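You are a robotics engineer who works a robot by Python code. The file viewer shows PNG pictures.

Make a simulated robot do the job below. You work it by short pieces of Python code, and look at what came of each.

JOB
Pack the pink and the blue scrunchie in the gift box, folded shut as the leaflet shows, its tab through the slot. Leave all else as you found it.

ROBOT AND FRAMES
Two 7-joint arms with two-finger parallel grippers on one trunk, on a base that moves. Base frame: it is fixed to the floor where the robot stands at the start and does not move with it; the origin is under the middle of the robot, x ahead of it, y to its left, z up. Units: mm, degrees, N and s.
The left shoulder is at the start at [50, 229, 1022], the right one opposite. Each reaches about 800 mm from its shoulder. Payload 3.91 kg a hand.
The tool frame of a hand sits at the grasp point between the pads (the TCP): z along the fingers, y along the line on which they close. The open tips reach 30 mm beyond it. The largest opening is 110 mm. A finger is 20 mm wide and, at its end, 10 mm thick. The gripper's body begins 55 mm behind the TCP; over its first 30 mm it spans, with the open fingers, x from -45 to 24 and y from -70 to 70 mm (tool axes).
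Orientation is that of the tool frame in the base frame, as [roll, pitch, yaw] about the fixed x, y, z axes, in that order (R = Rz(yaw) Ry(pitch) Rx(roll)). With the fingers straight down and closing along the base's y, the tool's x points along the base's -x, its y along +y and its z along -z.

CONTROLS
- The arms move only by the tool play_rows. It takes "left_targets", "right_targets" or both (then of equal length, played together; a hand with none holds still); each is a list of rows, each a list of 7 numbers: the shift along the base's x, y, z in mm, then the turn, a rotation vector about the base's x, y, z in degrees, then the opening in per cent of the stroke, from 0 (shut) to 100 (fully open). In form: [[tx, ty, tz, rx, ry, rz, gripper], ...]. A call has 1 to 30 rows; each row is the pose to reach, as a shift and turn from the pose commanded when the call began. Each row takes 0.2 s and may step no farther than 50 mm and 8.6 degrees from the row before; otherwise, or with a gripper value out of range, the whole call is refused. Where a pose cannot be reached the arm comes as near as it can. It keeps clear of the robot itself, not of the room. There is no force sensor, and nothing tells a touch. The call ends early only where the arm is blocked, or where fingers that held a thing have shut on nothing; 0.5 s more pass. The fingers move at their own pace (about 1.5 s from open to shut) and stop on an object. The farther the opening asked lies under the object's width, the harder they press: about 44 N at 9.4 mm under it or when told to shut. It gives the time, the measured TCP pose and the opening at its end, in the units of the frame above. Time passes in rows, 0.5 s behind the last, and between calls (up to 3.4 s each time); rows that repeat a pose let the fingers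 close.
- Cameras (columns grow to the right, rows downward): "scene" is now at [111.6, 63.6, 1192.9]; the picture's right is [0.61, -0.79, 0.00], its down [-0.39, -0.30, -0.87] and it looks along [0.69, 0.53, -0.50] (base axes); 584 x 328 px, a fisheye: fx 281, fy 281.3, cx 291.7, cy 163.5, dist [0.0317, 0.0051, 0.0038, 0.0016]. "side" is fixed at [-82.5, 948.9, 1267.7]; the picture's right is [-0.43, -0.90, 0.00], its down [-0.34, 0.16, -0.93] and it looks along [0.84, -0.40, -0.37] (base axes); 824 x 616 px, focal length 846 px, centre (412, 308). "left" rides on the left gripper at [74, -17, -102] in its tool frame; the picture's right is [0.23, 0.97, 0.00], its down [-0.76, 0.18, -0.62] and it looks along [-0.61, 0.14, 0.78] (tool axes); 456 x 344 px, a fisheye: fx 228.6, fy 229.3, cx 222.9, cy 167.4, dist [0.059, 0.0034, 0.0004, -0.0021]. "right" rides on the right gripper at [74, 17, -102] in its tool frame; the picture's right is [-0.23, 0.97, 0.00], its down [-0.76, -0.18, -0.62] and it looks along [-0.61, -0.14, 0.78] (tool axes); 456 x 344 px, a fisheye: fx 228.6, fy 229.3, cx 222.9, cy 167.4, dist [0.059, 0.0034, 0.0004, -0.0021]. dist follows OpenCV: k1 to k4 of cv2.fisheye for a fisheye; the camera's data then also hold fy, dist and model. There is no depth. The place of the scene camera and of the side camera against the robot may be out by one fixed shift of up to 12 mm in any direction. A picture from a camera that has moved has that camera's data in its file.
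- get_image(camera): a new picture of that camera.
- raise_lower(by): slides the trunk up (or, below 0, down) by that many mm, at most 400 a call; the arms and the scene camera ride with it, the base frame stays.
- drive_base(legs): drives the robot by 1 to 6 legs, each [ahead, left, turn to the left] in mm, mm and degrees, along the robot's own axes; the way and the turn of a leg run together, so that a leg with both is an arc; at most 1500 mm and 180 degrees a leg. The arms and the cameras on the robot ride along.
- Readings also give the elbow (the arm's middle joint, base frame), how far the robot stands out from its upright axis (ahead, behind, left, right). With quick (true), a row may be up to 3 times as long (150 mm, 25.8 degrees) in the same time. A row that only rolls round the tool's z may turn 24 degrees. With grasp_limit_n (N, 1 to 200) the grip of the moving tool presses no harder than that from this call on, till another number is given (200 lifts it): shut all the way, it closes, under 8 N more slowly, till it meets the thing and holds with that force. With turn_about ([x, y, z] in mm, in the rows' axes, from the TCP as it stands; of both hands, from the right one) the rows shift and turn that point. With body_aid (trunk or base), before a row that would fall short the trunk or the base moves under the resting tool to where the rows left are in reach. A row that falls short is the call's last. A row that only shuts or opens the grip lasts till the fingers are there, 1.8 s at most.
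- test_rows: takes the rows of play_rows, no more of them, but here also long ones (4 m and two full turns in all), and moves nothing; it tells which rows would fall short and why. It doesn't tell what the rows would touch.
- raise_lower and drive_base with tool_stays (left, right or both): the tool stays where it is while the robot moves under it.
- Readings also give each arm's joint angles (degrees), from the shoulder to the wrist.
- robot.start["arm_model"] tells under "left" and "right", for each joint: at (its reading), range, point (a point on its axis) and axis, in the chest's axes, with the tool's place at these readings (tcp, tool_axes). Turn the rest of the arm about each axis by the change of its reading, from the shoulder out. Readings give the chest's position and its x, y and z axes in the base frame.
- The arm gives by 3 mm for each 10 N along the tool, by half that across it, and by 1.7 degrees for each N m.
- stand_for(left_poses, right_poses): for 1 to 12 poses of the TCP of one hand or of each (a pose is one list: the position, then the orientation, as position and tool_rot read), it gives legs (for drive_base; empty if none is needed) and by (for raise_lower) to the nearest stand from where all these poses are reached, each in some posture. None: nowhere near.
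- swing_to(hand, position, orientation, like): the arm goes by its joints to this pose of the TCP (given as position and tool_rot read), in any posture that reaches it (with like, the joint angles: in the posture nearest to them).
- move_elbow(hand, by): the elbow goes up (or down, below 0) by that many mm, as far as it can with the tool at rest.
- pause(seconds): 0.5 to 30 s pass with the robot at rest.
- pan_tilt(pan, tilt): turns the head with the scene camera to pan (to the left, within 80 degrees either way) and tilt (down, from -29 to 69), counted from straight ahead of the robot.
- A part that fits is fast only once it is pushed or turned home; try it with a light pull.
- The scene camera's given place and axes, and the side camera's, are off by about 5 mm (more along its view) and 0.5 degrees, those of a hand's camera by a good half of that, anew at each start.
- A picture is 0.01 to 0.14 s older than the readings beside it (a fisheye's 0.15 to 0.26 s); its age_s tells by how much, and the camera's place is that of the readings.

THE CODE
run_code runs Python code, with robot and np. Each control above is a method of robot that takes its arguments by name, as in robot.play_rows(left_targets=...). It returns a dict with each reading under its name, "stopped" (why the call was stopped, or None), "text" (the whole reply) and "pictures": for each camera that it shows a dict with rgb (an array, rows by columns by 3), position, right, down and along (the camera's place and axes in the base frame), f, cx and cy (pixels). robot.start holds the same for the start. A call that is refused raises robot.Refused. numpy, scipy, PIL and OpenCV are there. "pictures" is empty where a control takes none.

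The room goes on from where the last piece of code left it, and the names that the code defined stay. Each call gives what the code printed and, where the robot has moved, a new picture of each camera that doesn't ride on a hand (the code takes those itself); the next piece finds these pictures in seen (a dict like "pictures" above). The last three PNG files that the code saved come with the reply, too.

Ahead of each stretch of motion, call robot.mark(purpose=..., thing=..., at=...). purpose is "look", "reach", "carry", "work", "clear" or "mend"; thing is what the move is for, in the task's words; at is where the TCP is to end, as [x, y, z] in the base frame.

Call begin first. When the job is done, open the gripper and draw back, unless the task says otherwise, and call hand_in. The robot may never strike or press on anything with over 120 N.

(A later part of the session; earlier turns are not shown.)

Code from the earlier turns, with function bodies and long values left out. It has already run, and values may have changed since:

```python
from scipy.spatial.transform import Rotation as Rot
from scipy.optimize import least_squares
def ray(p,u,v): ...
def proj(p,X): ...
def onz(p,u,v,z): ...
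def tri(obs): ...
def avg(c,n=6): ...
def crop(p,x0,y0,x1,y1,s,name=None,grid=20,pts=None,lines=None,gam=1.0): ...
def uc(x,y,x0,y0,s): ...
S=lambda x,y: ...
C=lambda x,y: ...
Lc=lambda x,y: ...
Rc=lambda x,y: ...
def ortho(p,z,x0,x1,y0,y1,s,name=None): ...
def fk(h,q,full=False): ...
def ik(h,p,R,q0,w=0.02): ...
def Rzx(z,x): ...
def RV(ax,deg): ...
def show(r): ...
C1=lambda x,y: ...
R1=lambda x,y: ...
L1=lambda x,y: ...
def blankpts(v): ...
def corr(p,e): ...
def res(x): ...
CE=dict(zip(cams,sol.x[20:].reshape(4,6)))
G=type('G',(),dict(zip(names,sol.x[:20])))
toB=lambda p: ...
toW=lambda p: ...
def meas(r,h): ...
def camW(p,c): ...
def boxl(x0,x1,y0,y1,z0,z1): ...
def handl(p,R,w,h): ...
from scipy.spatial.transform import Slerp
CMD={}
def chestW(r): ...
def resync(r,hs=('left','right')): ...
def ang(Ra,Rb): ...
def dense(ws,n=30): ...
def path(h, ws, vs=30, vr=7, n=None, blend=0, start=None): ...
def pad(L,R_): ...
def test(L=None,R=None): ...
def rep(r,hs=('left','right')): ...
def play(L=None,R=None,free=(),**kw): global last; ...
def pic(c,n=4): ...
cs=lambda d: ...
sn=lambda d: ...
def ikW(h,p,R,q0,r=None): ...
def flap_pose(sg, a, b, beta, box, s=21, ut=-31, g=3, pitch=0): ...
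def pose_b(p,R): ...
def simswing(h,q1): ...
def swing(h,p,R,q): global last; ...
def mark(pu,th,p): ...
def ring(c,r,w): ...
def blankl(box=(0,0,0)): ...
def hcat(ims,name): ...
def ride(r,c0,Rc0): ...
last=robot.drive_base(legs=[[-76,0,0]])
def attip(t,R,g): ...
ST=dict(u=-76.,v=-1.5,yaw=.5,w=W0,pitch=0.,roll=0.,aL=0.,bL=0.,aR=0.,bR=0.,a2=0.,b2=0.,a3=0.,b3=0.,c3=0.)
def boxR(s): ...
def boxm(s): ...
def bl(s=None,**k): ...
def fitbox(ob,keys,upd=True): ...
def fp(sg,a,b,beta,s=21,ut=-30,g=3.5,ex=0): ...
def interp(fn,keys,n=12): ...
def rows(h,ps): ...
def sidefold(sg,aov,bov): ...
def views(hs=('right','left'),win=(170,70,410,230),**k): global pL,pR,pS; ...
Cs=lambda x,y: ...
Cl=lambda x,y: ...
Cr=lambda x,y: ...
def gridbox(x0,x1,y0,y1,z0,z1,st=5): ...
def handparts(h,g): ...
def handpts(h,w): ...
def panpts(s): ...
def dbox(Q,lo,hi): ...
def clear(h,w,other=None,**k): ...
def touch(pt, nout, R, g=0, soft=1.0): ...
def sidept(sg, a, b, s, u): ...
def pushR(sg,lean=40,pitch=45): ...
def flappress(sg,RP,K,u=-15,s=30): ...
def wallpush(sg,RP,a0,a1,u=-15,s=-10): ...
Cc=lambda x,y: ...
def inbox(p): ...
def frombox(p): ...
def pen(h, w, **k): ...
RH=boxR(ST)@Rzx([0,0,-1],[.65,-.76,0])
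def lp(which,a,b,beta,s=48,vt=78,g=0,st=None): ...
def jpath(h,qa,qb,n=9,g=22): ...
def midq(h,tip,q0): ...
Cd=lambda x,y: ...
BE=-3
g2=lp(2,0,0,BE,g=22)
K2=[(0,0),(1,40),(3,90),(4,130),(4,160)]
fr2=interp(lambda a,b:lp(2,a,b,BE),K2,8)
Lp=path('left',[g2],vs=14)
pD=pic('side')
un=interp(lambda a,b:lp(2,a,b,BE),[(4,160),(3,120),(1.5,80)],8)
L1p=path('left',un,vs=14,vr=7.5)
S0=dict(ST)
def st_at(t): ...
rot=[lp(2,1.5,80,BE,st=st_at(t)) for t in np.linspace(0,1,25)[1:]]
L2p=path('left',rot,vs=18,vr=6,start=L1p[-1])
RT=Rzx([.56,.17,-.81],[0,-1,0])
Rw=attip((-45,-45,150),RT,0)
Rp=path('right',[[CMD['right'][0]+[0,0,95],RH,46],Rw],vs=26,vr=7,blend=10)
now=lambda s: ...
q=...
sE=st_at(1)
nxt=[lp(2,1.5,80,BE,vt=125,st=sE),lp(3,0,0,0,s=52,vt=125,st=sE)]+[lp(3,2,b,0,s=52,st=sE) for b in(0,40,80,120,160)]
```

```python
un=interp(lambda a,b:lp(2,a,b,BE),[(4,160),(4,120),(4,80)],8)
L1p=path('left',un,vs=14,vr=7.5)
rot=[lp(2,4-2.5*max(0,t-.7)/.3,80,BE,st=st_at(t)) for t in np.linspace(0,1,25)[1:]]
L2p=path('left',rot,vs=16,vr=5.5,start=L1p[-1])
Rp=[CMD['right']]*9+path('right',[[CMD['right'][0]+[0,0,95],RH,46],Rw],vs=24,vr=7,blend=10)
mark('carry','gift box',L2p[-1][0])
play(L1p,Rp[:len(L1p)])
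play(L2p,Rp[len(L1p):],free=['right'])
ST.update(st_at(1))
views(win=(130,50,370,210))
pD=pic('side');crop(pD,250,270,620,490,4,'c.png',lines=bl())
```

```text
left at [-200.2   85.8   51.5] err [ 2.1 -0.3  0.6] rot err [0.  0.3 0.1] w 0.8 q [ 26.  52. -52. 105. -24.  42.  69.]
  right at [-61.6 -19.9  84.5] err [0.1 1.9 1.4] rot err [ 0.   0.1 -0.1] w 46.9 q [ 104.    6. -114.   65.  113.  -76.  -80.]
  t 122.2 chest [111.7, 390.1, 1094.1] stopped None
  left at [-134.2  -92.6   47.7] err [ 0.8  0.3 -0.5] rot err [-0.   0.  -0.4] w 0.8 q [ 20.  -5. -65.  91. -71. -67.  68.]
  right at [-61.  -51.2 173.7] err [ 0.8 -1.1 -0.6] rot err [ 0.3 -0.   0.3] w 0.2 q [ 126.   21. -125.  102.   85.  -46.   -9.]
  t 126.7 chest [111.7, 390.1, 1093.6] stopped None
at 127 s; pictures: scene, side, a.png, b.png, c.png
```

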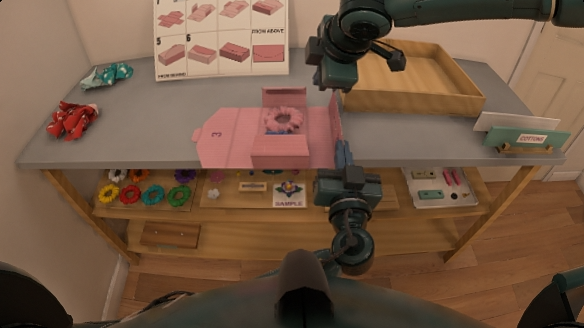

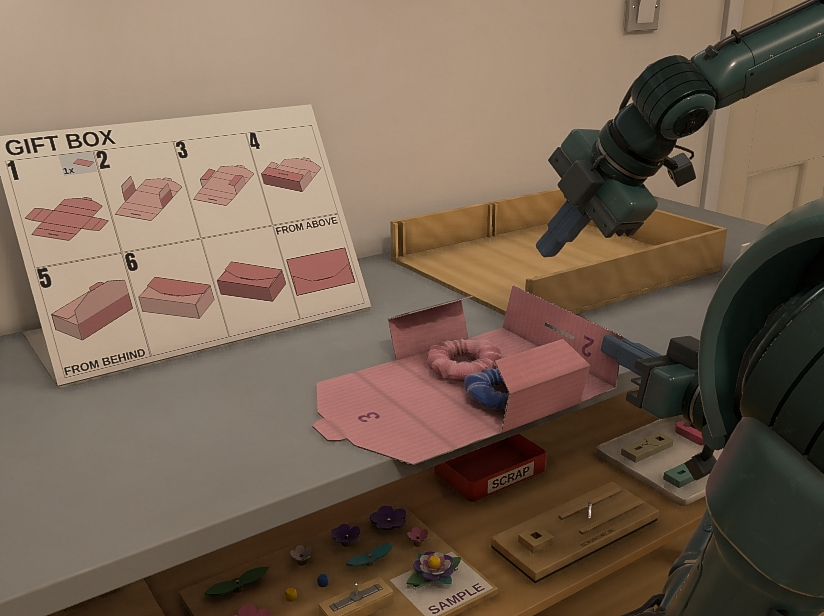

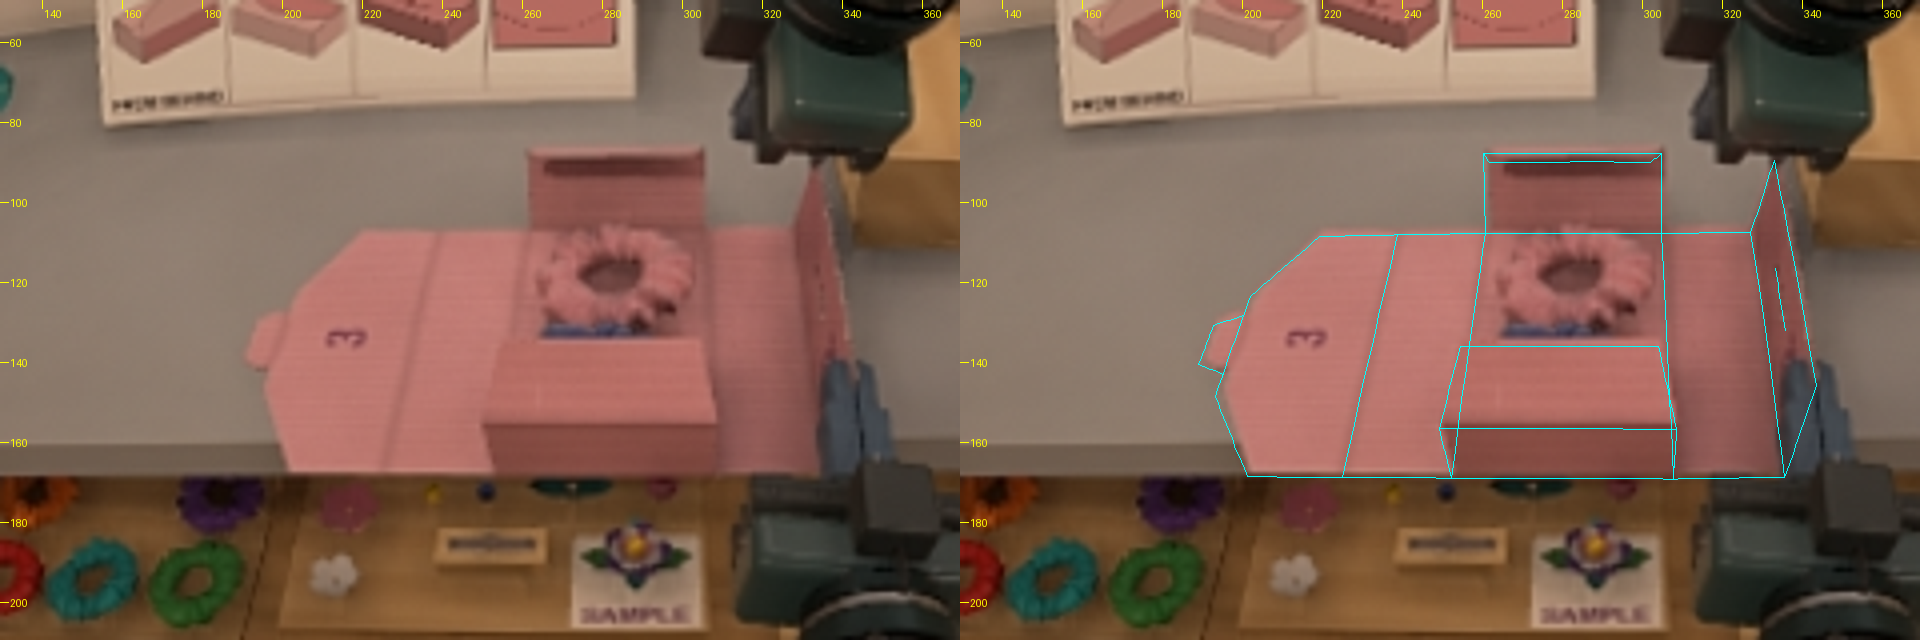

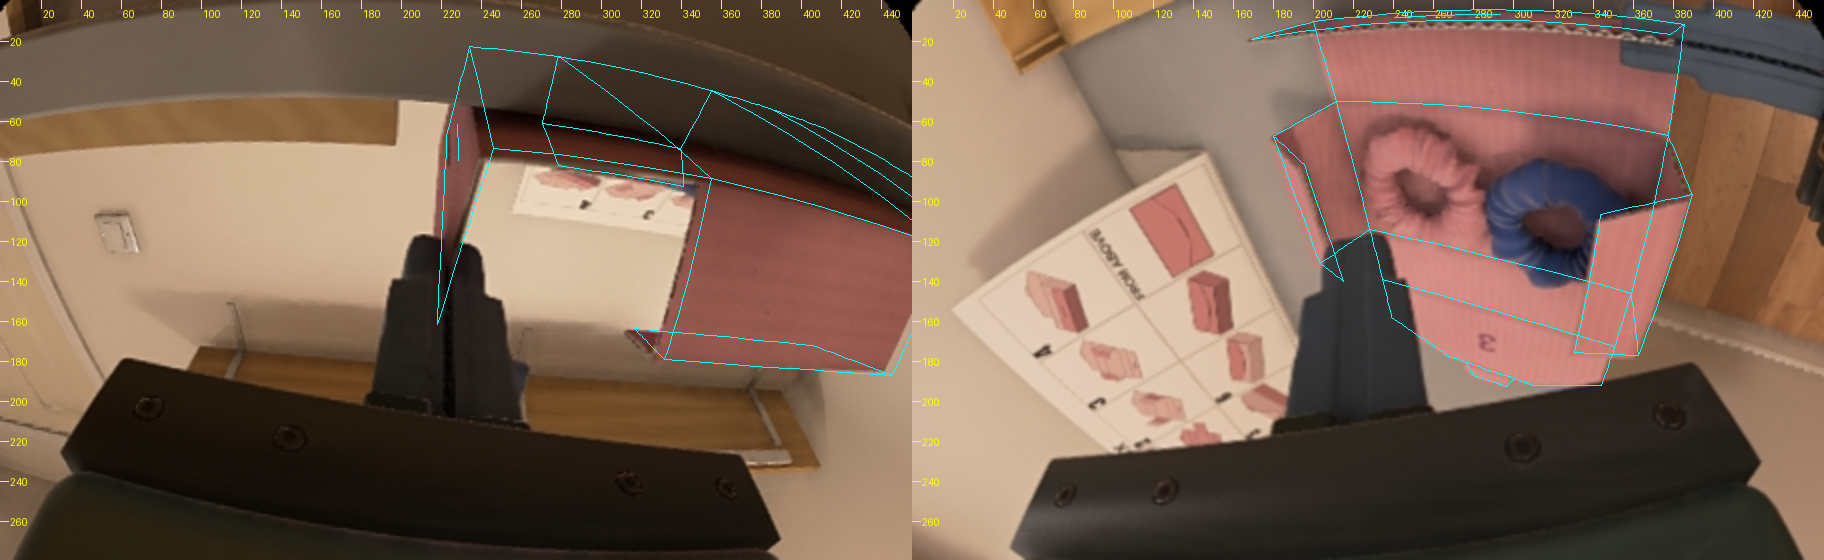

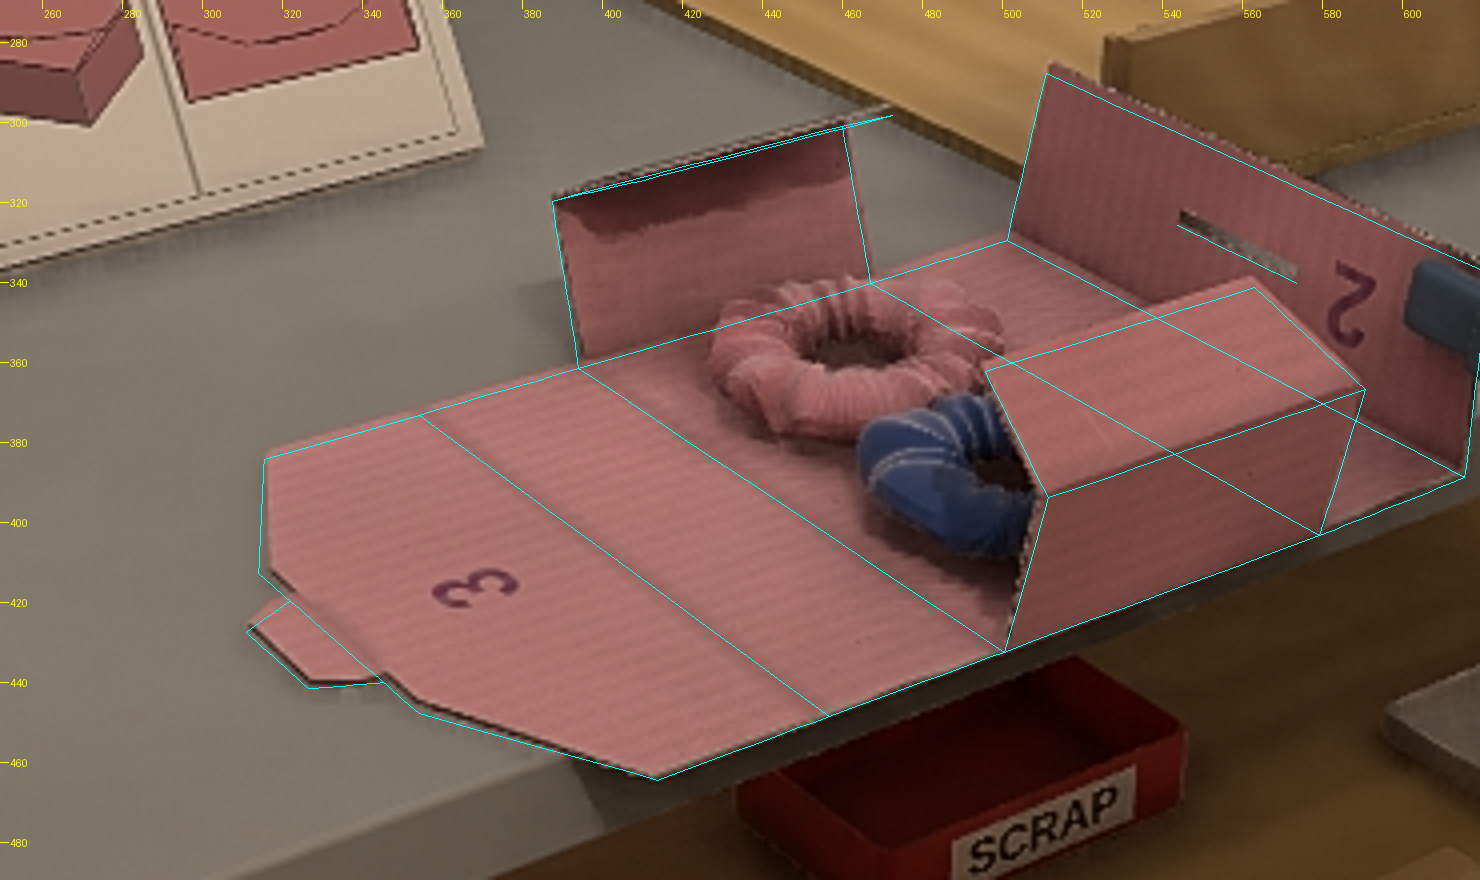

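```python
P2={c:avg(c,10) for c in ['scene','side','left','right']}
crop(P2['side'],300,370,440,470,12,'a.png',grid=10)
crop(P2['side'],380,275,640,445,7,'b.png',grid=10)
crop(P2['right'],160,0,400,200,7,'c.png',grid=10)
```

```text
at 127 s; pictures: a.png, b.png, c.png
```

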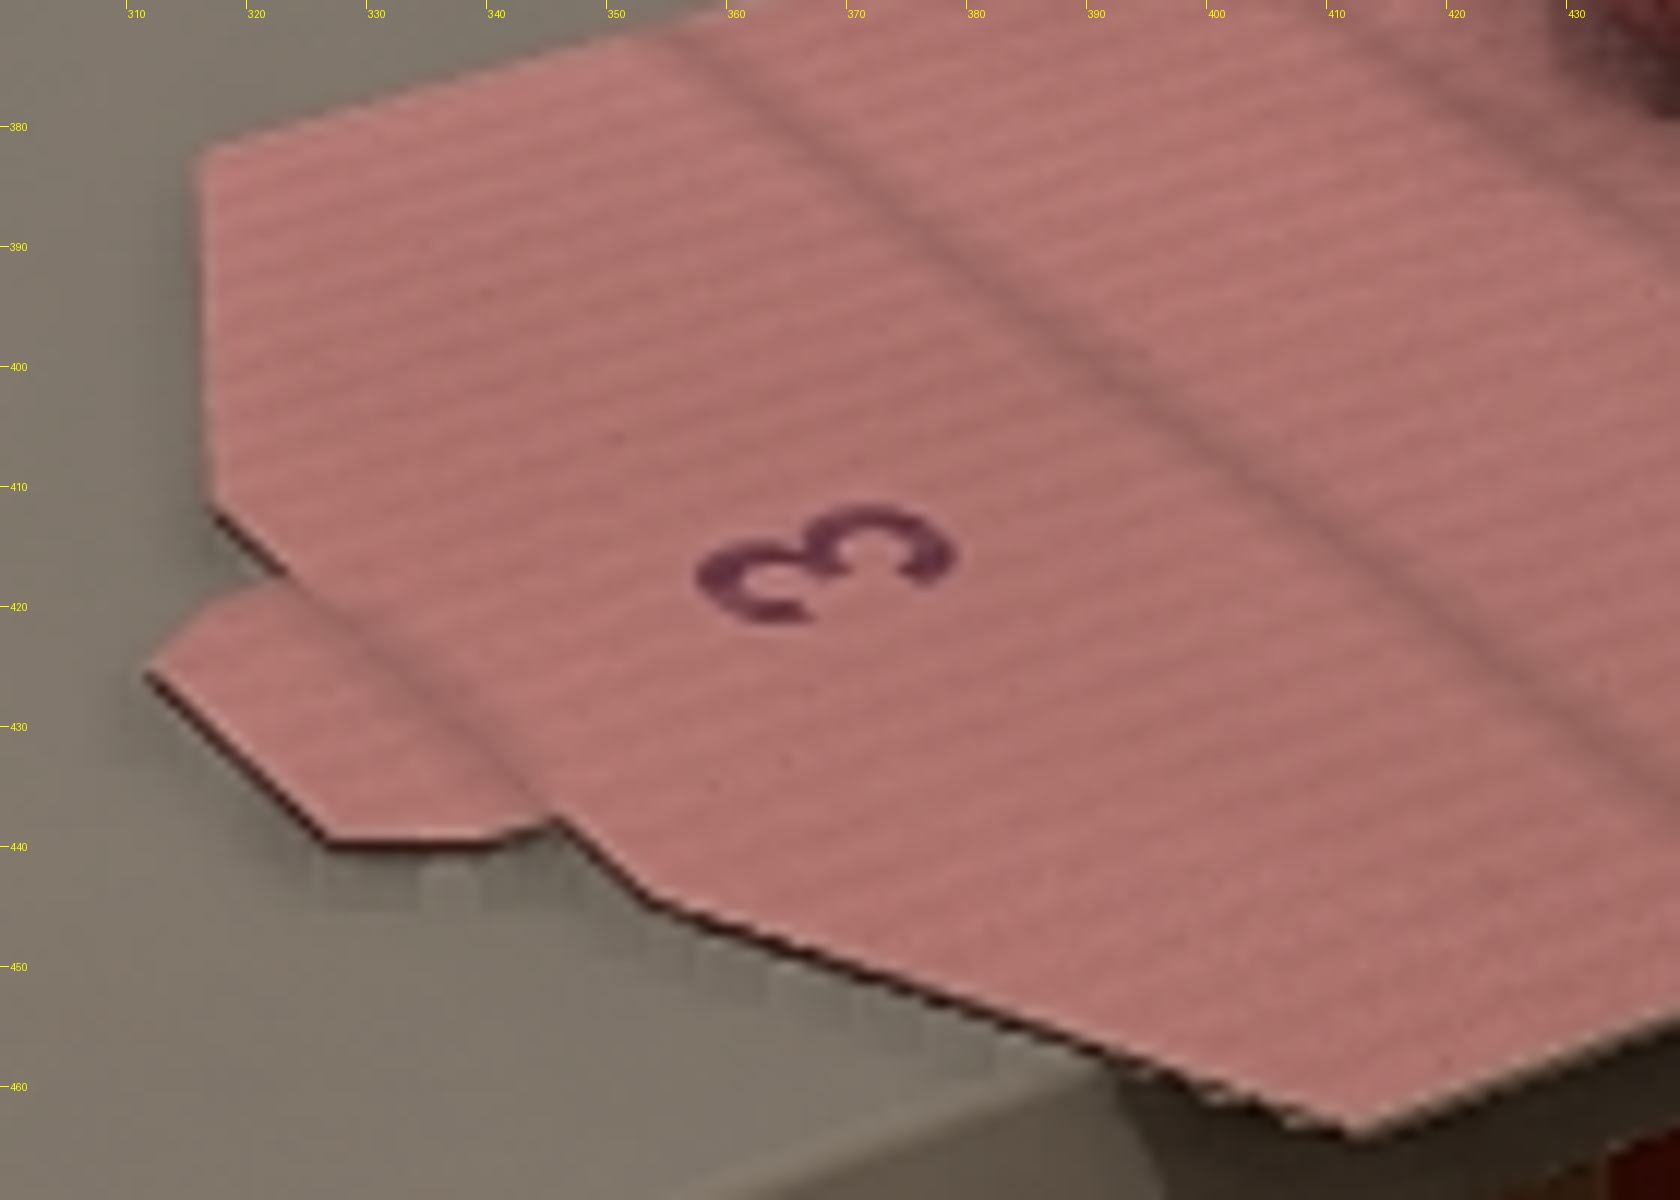

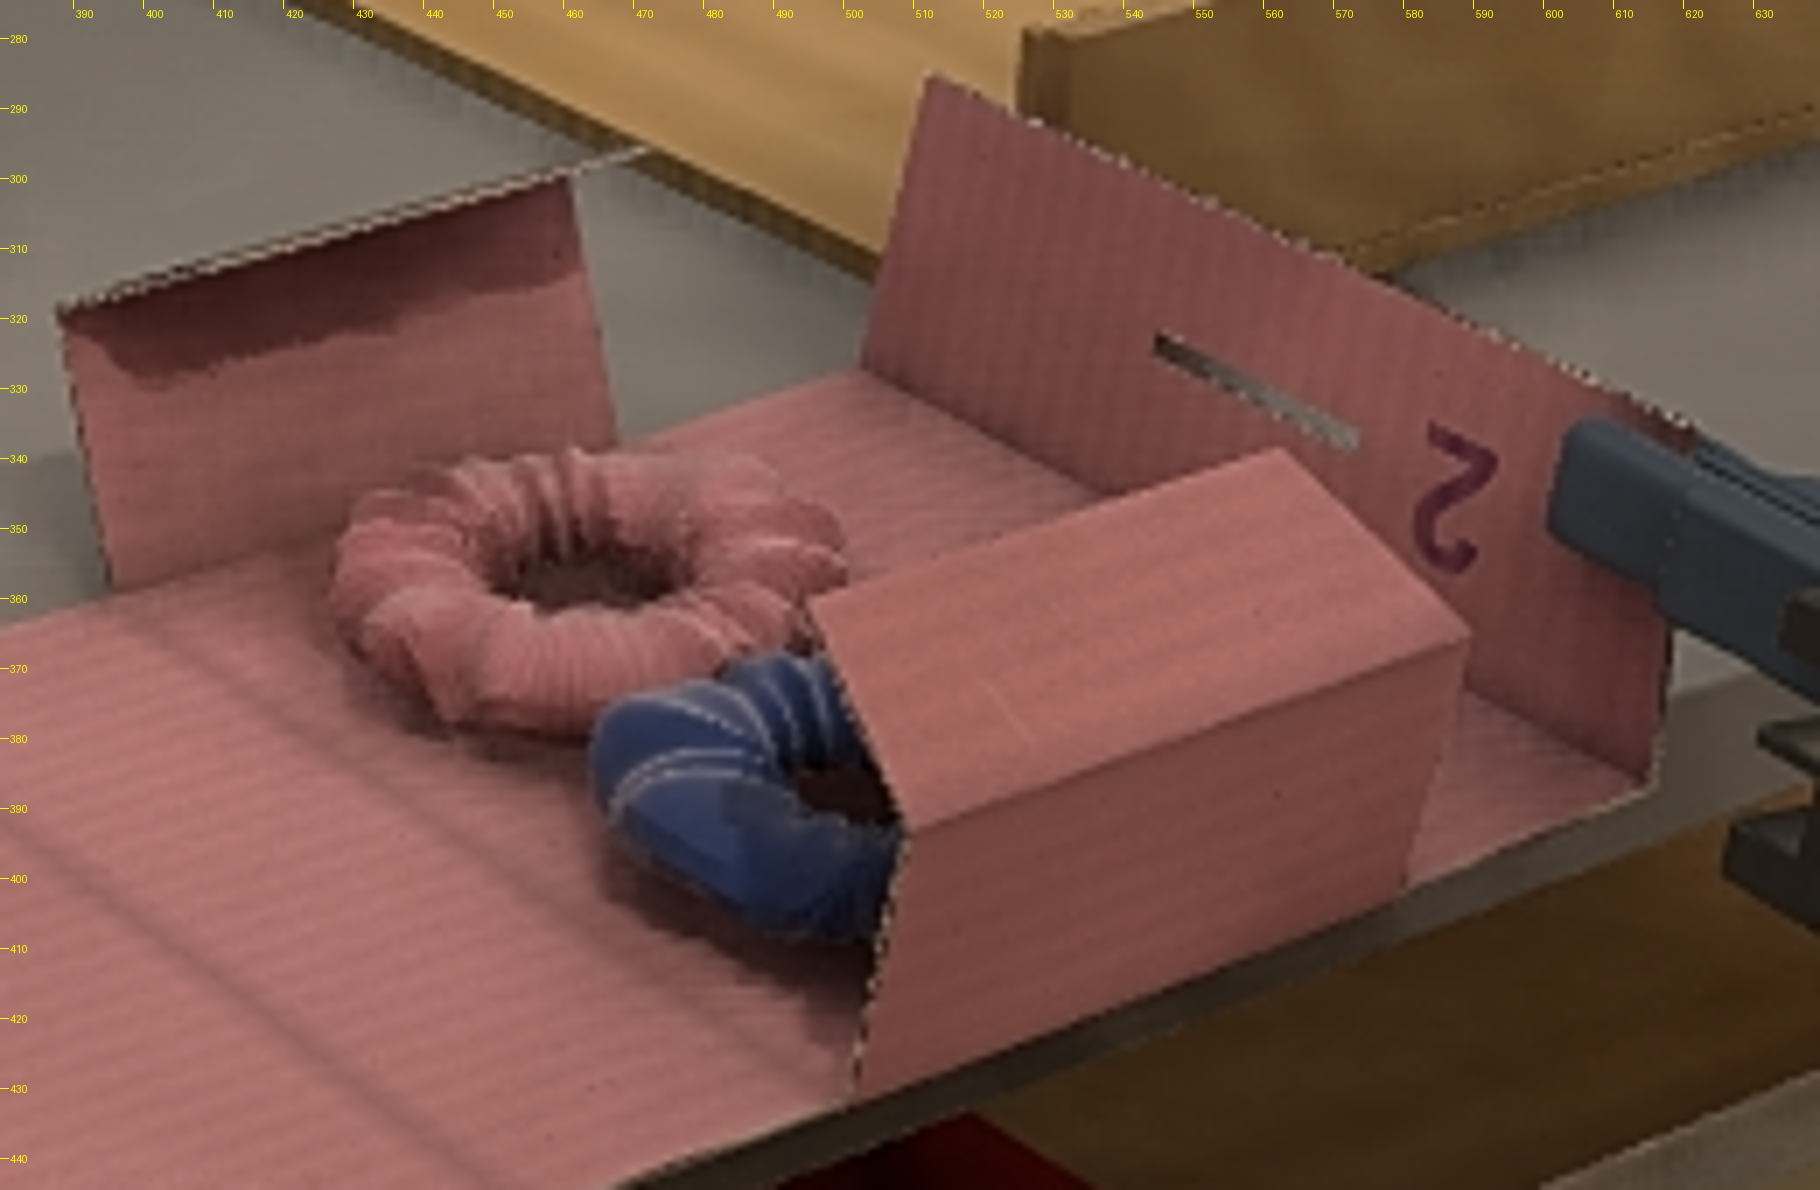

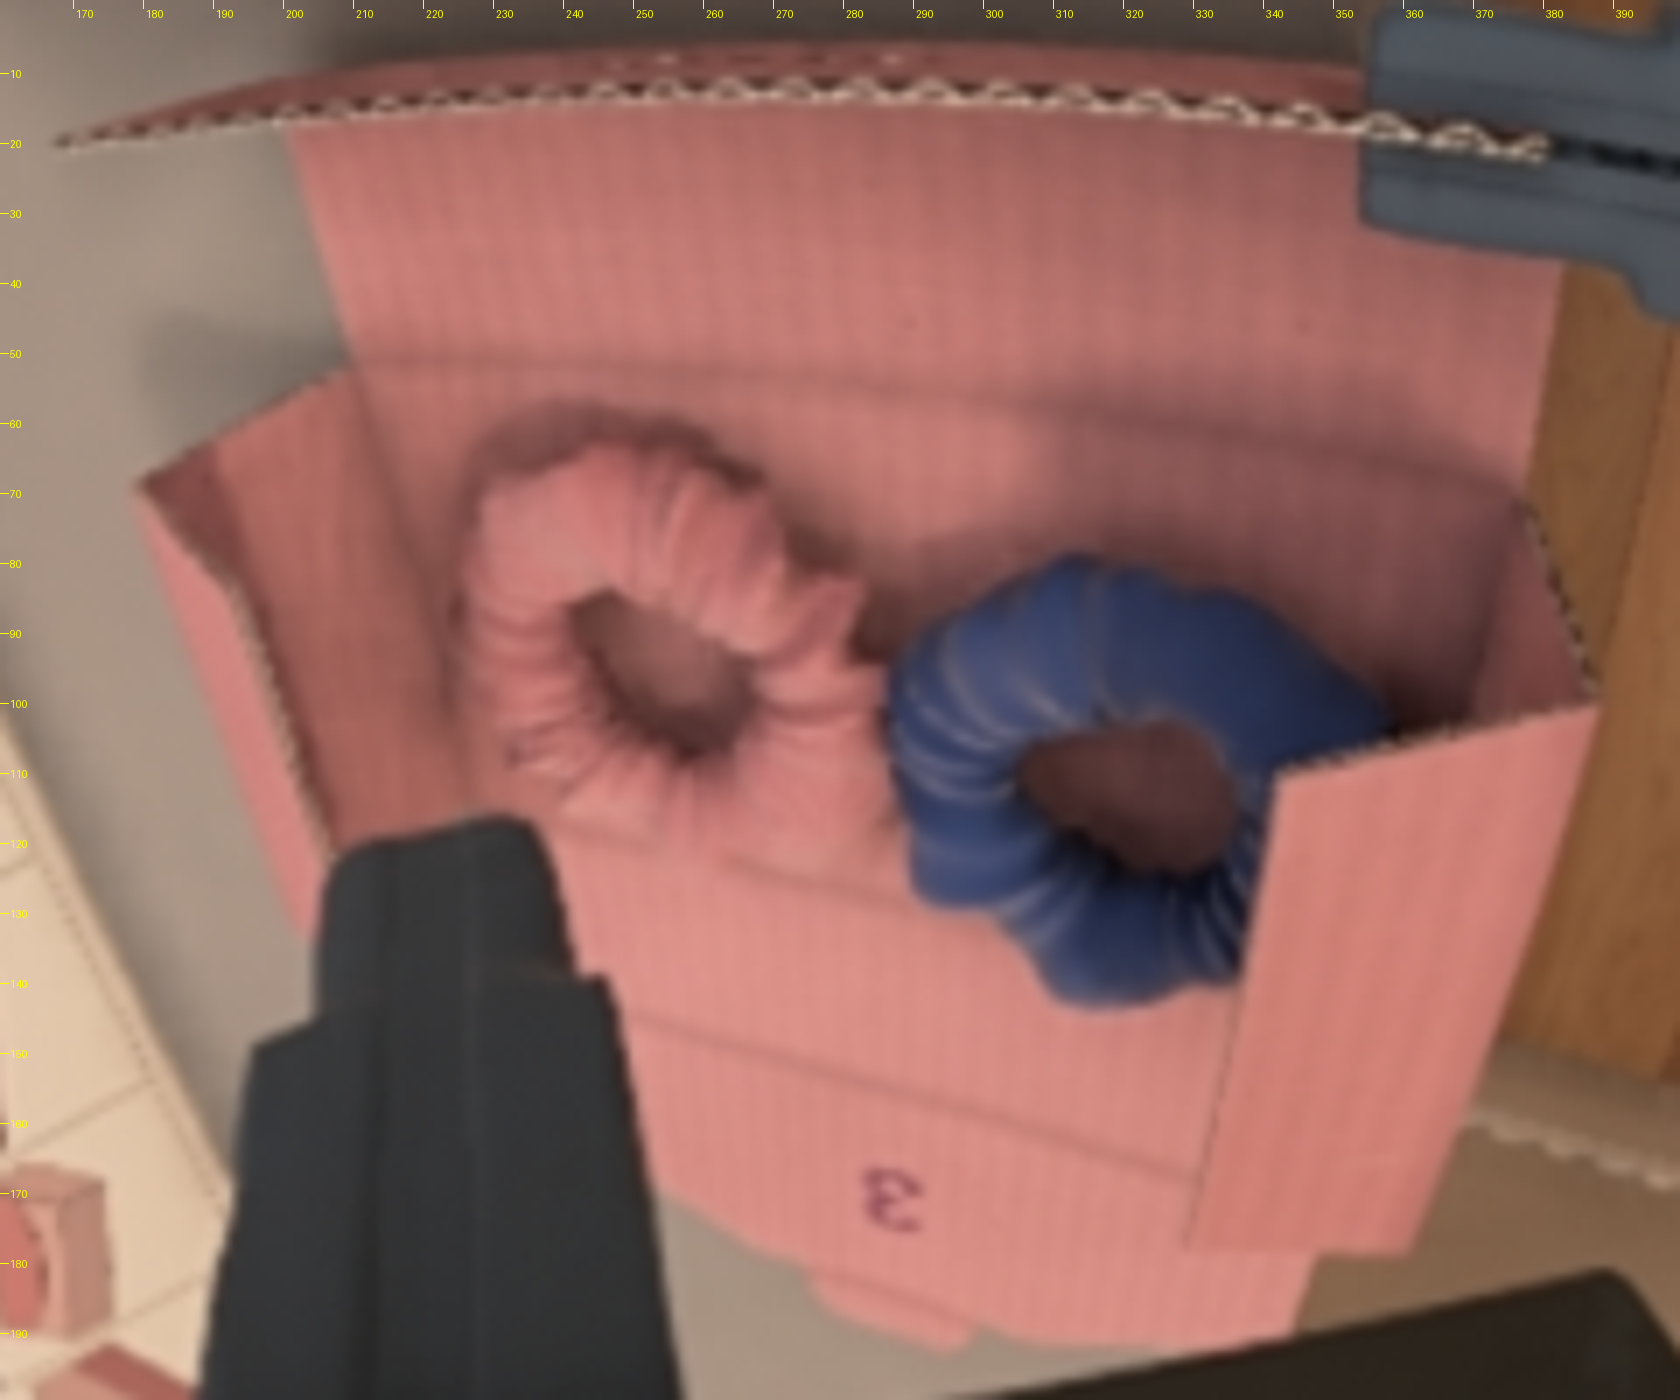

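```python
A_=lambda x,y:uc(x,y,300,370,12);B_=lambda x,y:uc(x,y,380,275,7);C_=lambda x,y:uc(x,y,160,0,7);Cs=lambda x,y:uc(x,y,130,50,4)
pD=camW(P2['side'],'side');pS=camW(P2['scene'],'scene')
oD={**{k:A_(*a) for k,a in {'f3R':(196,157),'f3L':(1358,1126),'c3R':(655,32),'tabR':(290,577),'tabL':(558,815),'tipR':(146,668),'tipL':(330,840)}.items()},
**{k:B_(*a) for k,a in {'f2R':(928,76),'c2R':(860,367),'c2L':(1648,782),'slotR':(1156,343),'slotL':(1361,442),'RwB':(60,315),'RwF':(570,178),'baseBR':(112,592),'baseBL':(852,1095),'baseFL':(1407,880),'LwB':(910,833),'LwF':(1470,633),'L1B':(810,598),'L1F':(1280,447),'R1F':(652,149),'f2L':(1690,427)}.items()}}
oS={k:Cs(*a) for k,a in {'f3R':(361,232),'f3L':(288,470),'tipR':(257,319),'tipL':(243,358),'baseBL':(495,472),'baseFL':(716,472),'LwB':(482,422),'LwF':(717,423),'RwB':(528,149),'RwF':(705,148),'c2R':(794,229),'f2R':(816,160),'L1B':(502,339),'L1F':(699,339)}.items()}
oR={k:C_(*a) for k,a in {'f2R':(55,146),'f2L':(1548,150),'baseFR':(355,362),'baseFL':(1522,492),'RwF':(132,488),'R1F':(230,588),'LwF':(1597,706),'L1F':(1279,776),'L1B':(1186,1249),'LwB':(1412,1252),'tipR':(830,1310),'tipL':(950,1352),'tabR':(803,1272),'tabL':(976,1327)}.items()}
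kS=['u','v','yaw','w','aL','bL','aR','bR','a2','b2'];kG=['a','b','h','hs','f','fa','l2','b2','sl','sb','s3','l3','tb','t','tt']
g0_={k:getattr(G,k) for k in kG}
def f(x):
    for k,v in zip(kG,x[10:25]):setattr(G,k,v)
    B=boxm({**ST,**dict(zip(kS,x[:10]))});CE['right']=x[25:];pr=camW(P2['right'],'right')
    r=[(proj(p,B[k])[0]-uv)/sg for p,o,sg in[(pD,oD,.4),(pS,oS,.5),(pr,oR,.7)] for k,uv in o.items()]
    return np.r_[np.concatenate(r),(x[10:25]-[g0_[k] for k in kG])/1.0,x[25:]/[2,2,2.5,.3,.3,.3],(x[3]-1.3)/.5]
r=least_squares(f,np.r_[[ST[k] for k in kS],[g0_[k] for k in kG],CE['right']]);f(r.x)
print({k:round(v,1) for k,v in zip(kS,r.x[:10].tolist())});print({k:round(v,1) for k,v in zip(kG,r.x[10:25].tolist())},r.x[25:].round(2).tolist(),np.sqrt(np.mean(r.fun**2)))
ST.update(zip(kS,r.x[:10].tolist()))
for a in[(215,507),(655,897),(212,603),(487,838)]:print(inbox(onz(pD,*A_(*a),ST['w'])))
```

```text
{'u': -25.5, 'v': 23.4, 'yaw': 89.7, 'w': 1.8, 'aL': 76.5, 'bL': 74.1, 'aR': 71.6, 'bR': 79.5, 'a2': 3.1, 'b2': 78.8}
{'a': 55.3, 'b': 101.3, 'h': 55.9, 'hs': 50.7, 'f': 40.3, 'fa': 46.3, 'l2': 58.6, 'b2': 95.0, 'sl': 31.1, 'sb': 25.9, 's3': 51.8, 'l3': 82.2, 'tb': 24.5, 't': 17.6, 'tt': 17.2} [-3.9, -2.42, 5.54, -0.61, 0.43, -0.01] 1.0967141349018956
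[192.9 -39.1   1.8]
[193.3  40.7   1.8]
[201.1 -23.9   1.8]
[200.3  24.6   1.8]
at 127 s; pictures: none, as the robot has not moved
```

```python
ST.update(w=1.1,a2=0,b2=80)
B3=-4;S3=43
c_=CMD['left'];o1=[c_[0],c_[1],22];o2=[c_[0]-42*c_[1][:,2],c_[1],22]
g3=lp(3,0,0,B3,s=S3,vt=81,g=22);pre=lp(3,0,0,B3,s=S3,vt=118,g=22)
sl=Slerp([0,1],Rot.from_matrix([c_[1],pre[1]]))
Lp=[o1]+path('left',[o2,attip((-158,-25,42),sl(.25).as_matrix(),22),attip((-158,90,20),sl(.7).as_matrix(),22),pre,g3],vs=26,vr=7.5,blend=8,start=o1)
K3=[(0,0),(1,40),(2,90),(3,130),(3,160)]
fr3=interp(lambda a,b:lp(3,a,b,B3,s=S3,vt=81),K3,8)
for l in Lp[::2]:print(clear('left',l))
for a,b in K3: print(a,b,clear('left',lp(3,a,b,B3,s=S3,vt=81),a3=a,b3=b))
t=robot.test_rows(left_targets=rows('left',Lp+fr3[3::4]))['text'];print(t)
if 'every row' in t:
    mark('reach','gift box, back flap',g3[0])
    play(L=Lp,free=['left'])
    views(win=(130,50,370,210))
    pD=pic('side');crop(pD,280,270,650,490,4,'c.png',lines=bl())
```

```text
fing-l2 8; body-wL 51; wrist-wL 105; cam-w2 104; table 37; tray 170; leaflet 357; hands 98
fing-l2 18; body-wL 86; wrist-wL 139; cam-w2 137; table 53; tray 205; leaflet 391; hands 120
fing-wL 15; body-wL 99; wrist-fL 150; cam-w2 148; table 63; tray 222; leaflet 398; hands 125
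fing-wL 19; body-wL 104; wrist-fL 156; cam-w2 150; table 63; tray 238; leaflet 401; hands 130
fing-wL 20; body-wL 103; wrist-wL 155; cam-w2 148; table 60; tray 253; leaflet 400; hands 141
fing-fL 20; body-wL 103; wrist-fL 155; cam-wL 144; table 59; tray 274; leaflet 400; hands 157
fing-wL 22; body-wL 102; wrist-fL 154; cam-wL 140; table 58; tray 299; leaflet 400; hands 176
fing-w3 24; body-fL 96; wrist-fL 149; cam-fL 130; table 50; tray 327; leaflet 392; hands 200
fing-l3 17; body-l3 97; wrist-w3 147; cam-fL 118; table 41; tray 357; leaflet 383; hands 223
fing-l3b 11; body-l3 63; wrist-w3 113; cam-fL 84; table 6; tray 340; leaflet 348; hands 206
0 0 fing-l3b 1; body-l3 63; wrist-w3 113; cam-fL 84; table 6; tray 340; leaflet 348; hands 206
1 40 fing-l3b 1; body-wL 58; wrist-w3 113; cam-wL 92; table 17; tray 327; leaflet 348; hands 198
2 90 fing-l3b 1; body-wL 53; wrist-wL 106; cam-w3 105; table 36; tray 302; leaflet 348; hands 173
3 130 fing-l3b 1; body-wL 56; wrist-wL 106; cam-l3 108; table 22; tray 277; leaflet 348; hands 176
3 160 fing-l3b 1; body-fL 55; wrist-fL 106; cam-w3 108; table 8; tray 269; leaflet 348; hands 176
every row is in reach
  left at [-134.2  175.1    2.3] err [ 1.4 -1.   1.2] rot err [ 0.  -0.  -0.2] w 21.5 q [ -7.  21. -29. 115. -65. -39. 167.]
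  right at [-61.  -51.2 173.8] err [ 0.7 -0.9 -0.4] rot err [ 0.3 -0.   0.3] w 0.2 q [ 126.   21. -125.  102.   85.  -46.   -9.]
  t 131.5 chest [111.6, 390.1, 1093.8] stopped None
at 132 s; pictures: scene, side, a.png, b.png, c.png
```

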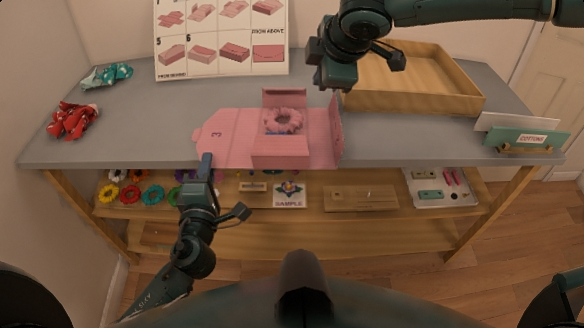

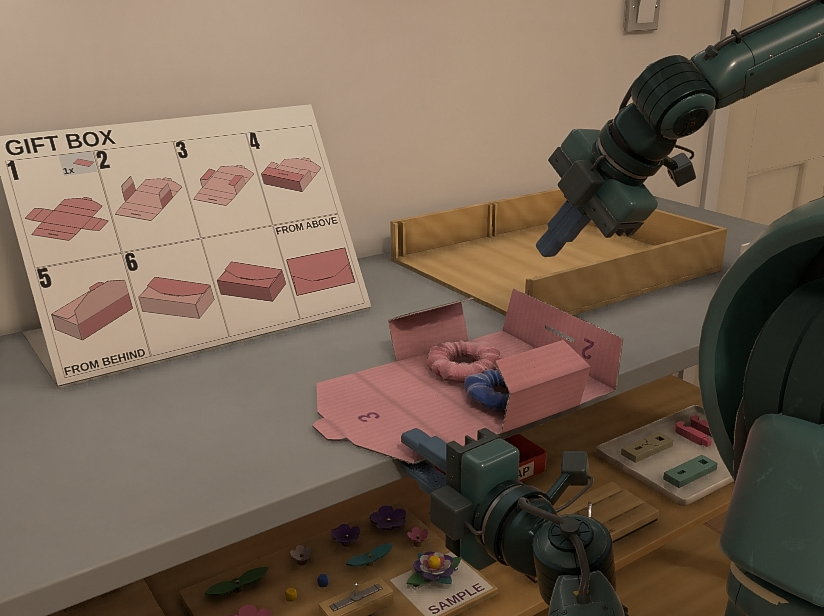

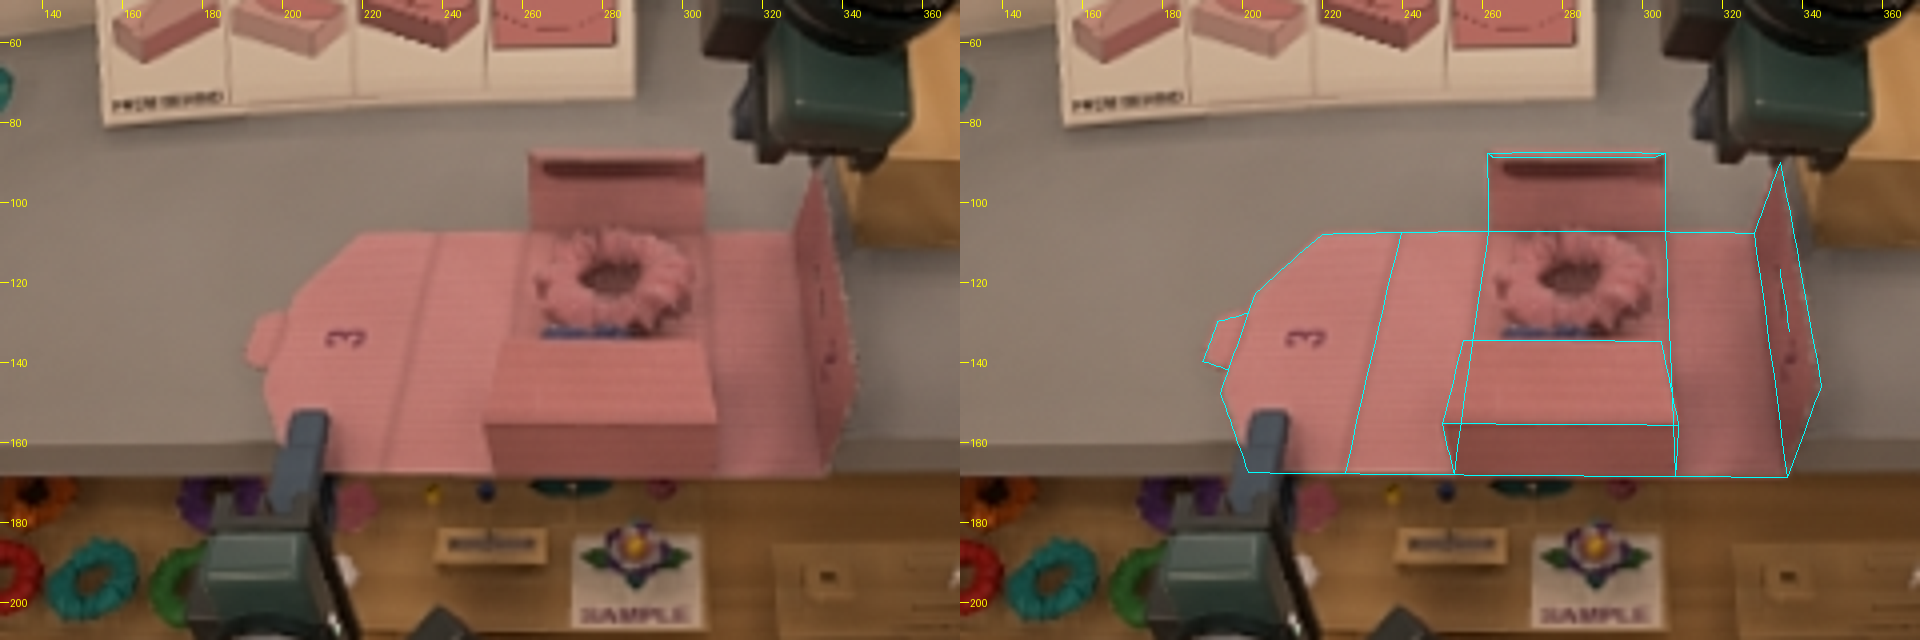

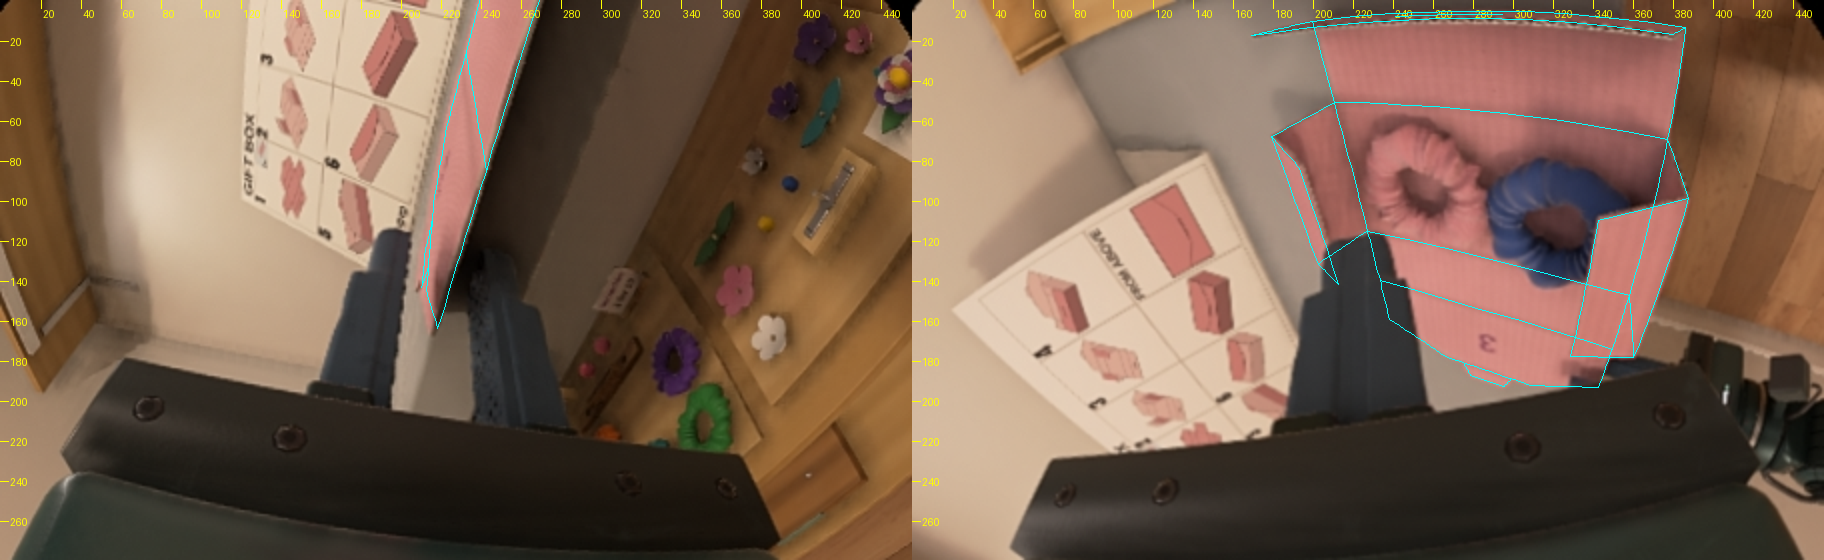

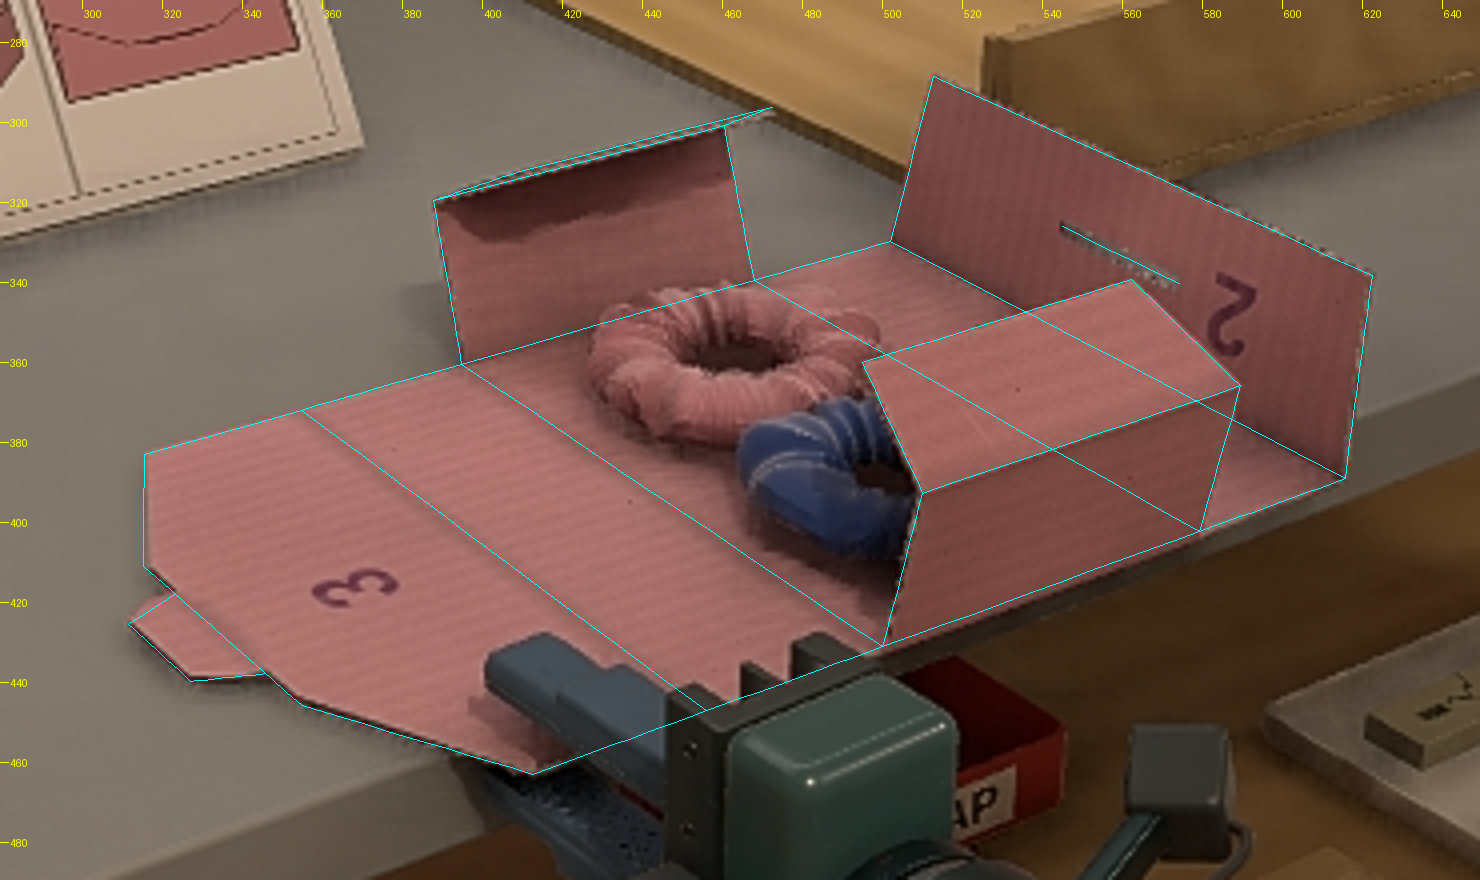

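```python
mark('work','gift box, back flap',fr3[-1][0])
st=[CMD['left'][0],CMD['left'][1],0]
play(L=[st]+path('left',fr3,vs=14,vr=7.5,start=st))
views(win=(130,50,370,210),a3=3,b3=160)
pD=pic('side');crop(pD,280,270,650,490,4,'c.png',lines=bl(a3=3,b3=160))
```

```text
left at [-135.1   96.4   14.8] err [ 0.9  0.3 -1.2] rot err [-0.2 -0.1  0. ] w 0.7 q [ 18.  32. -62. 114. -60. -60.  15.]
  right at [-61.  -51.2 173.7] err [ 0.7 -0.9 -0.5] rot err [ 0.3 -0.   0.3] w 0.2 q [ 126.   21. -125.  102.   85.  -46.   -9.]
  t 137.6 chest [111.6, 390.1, 1093.9] stopped None
at 138 s; pictures: scene, side, a.png, b.png, c.png
```

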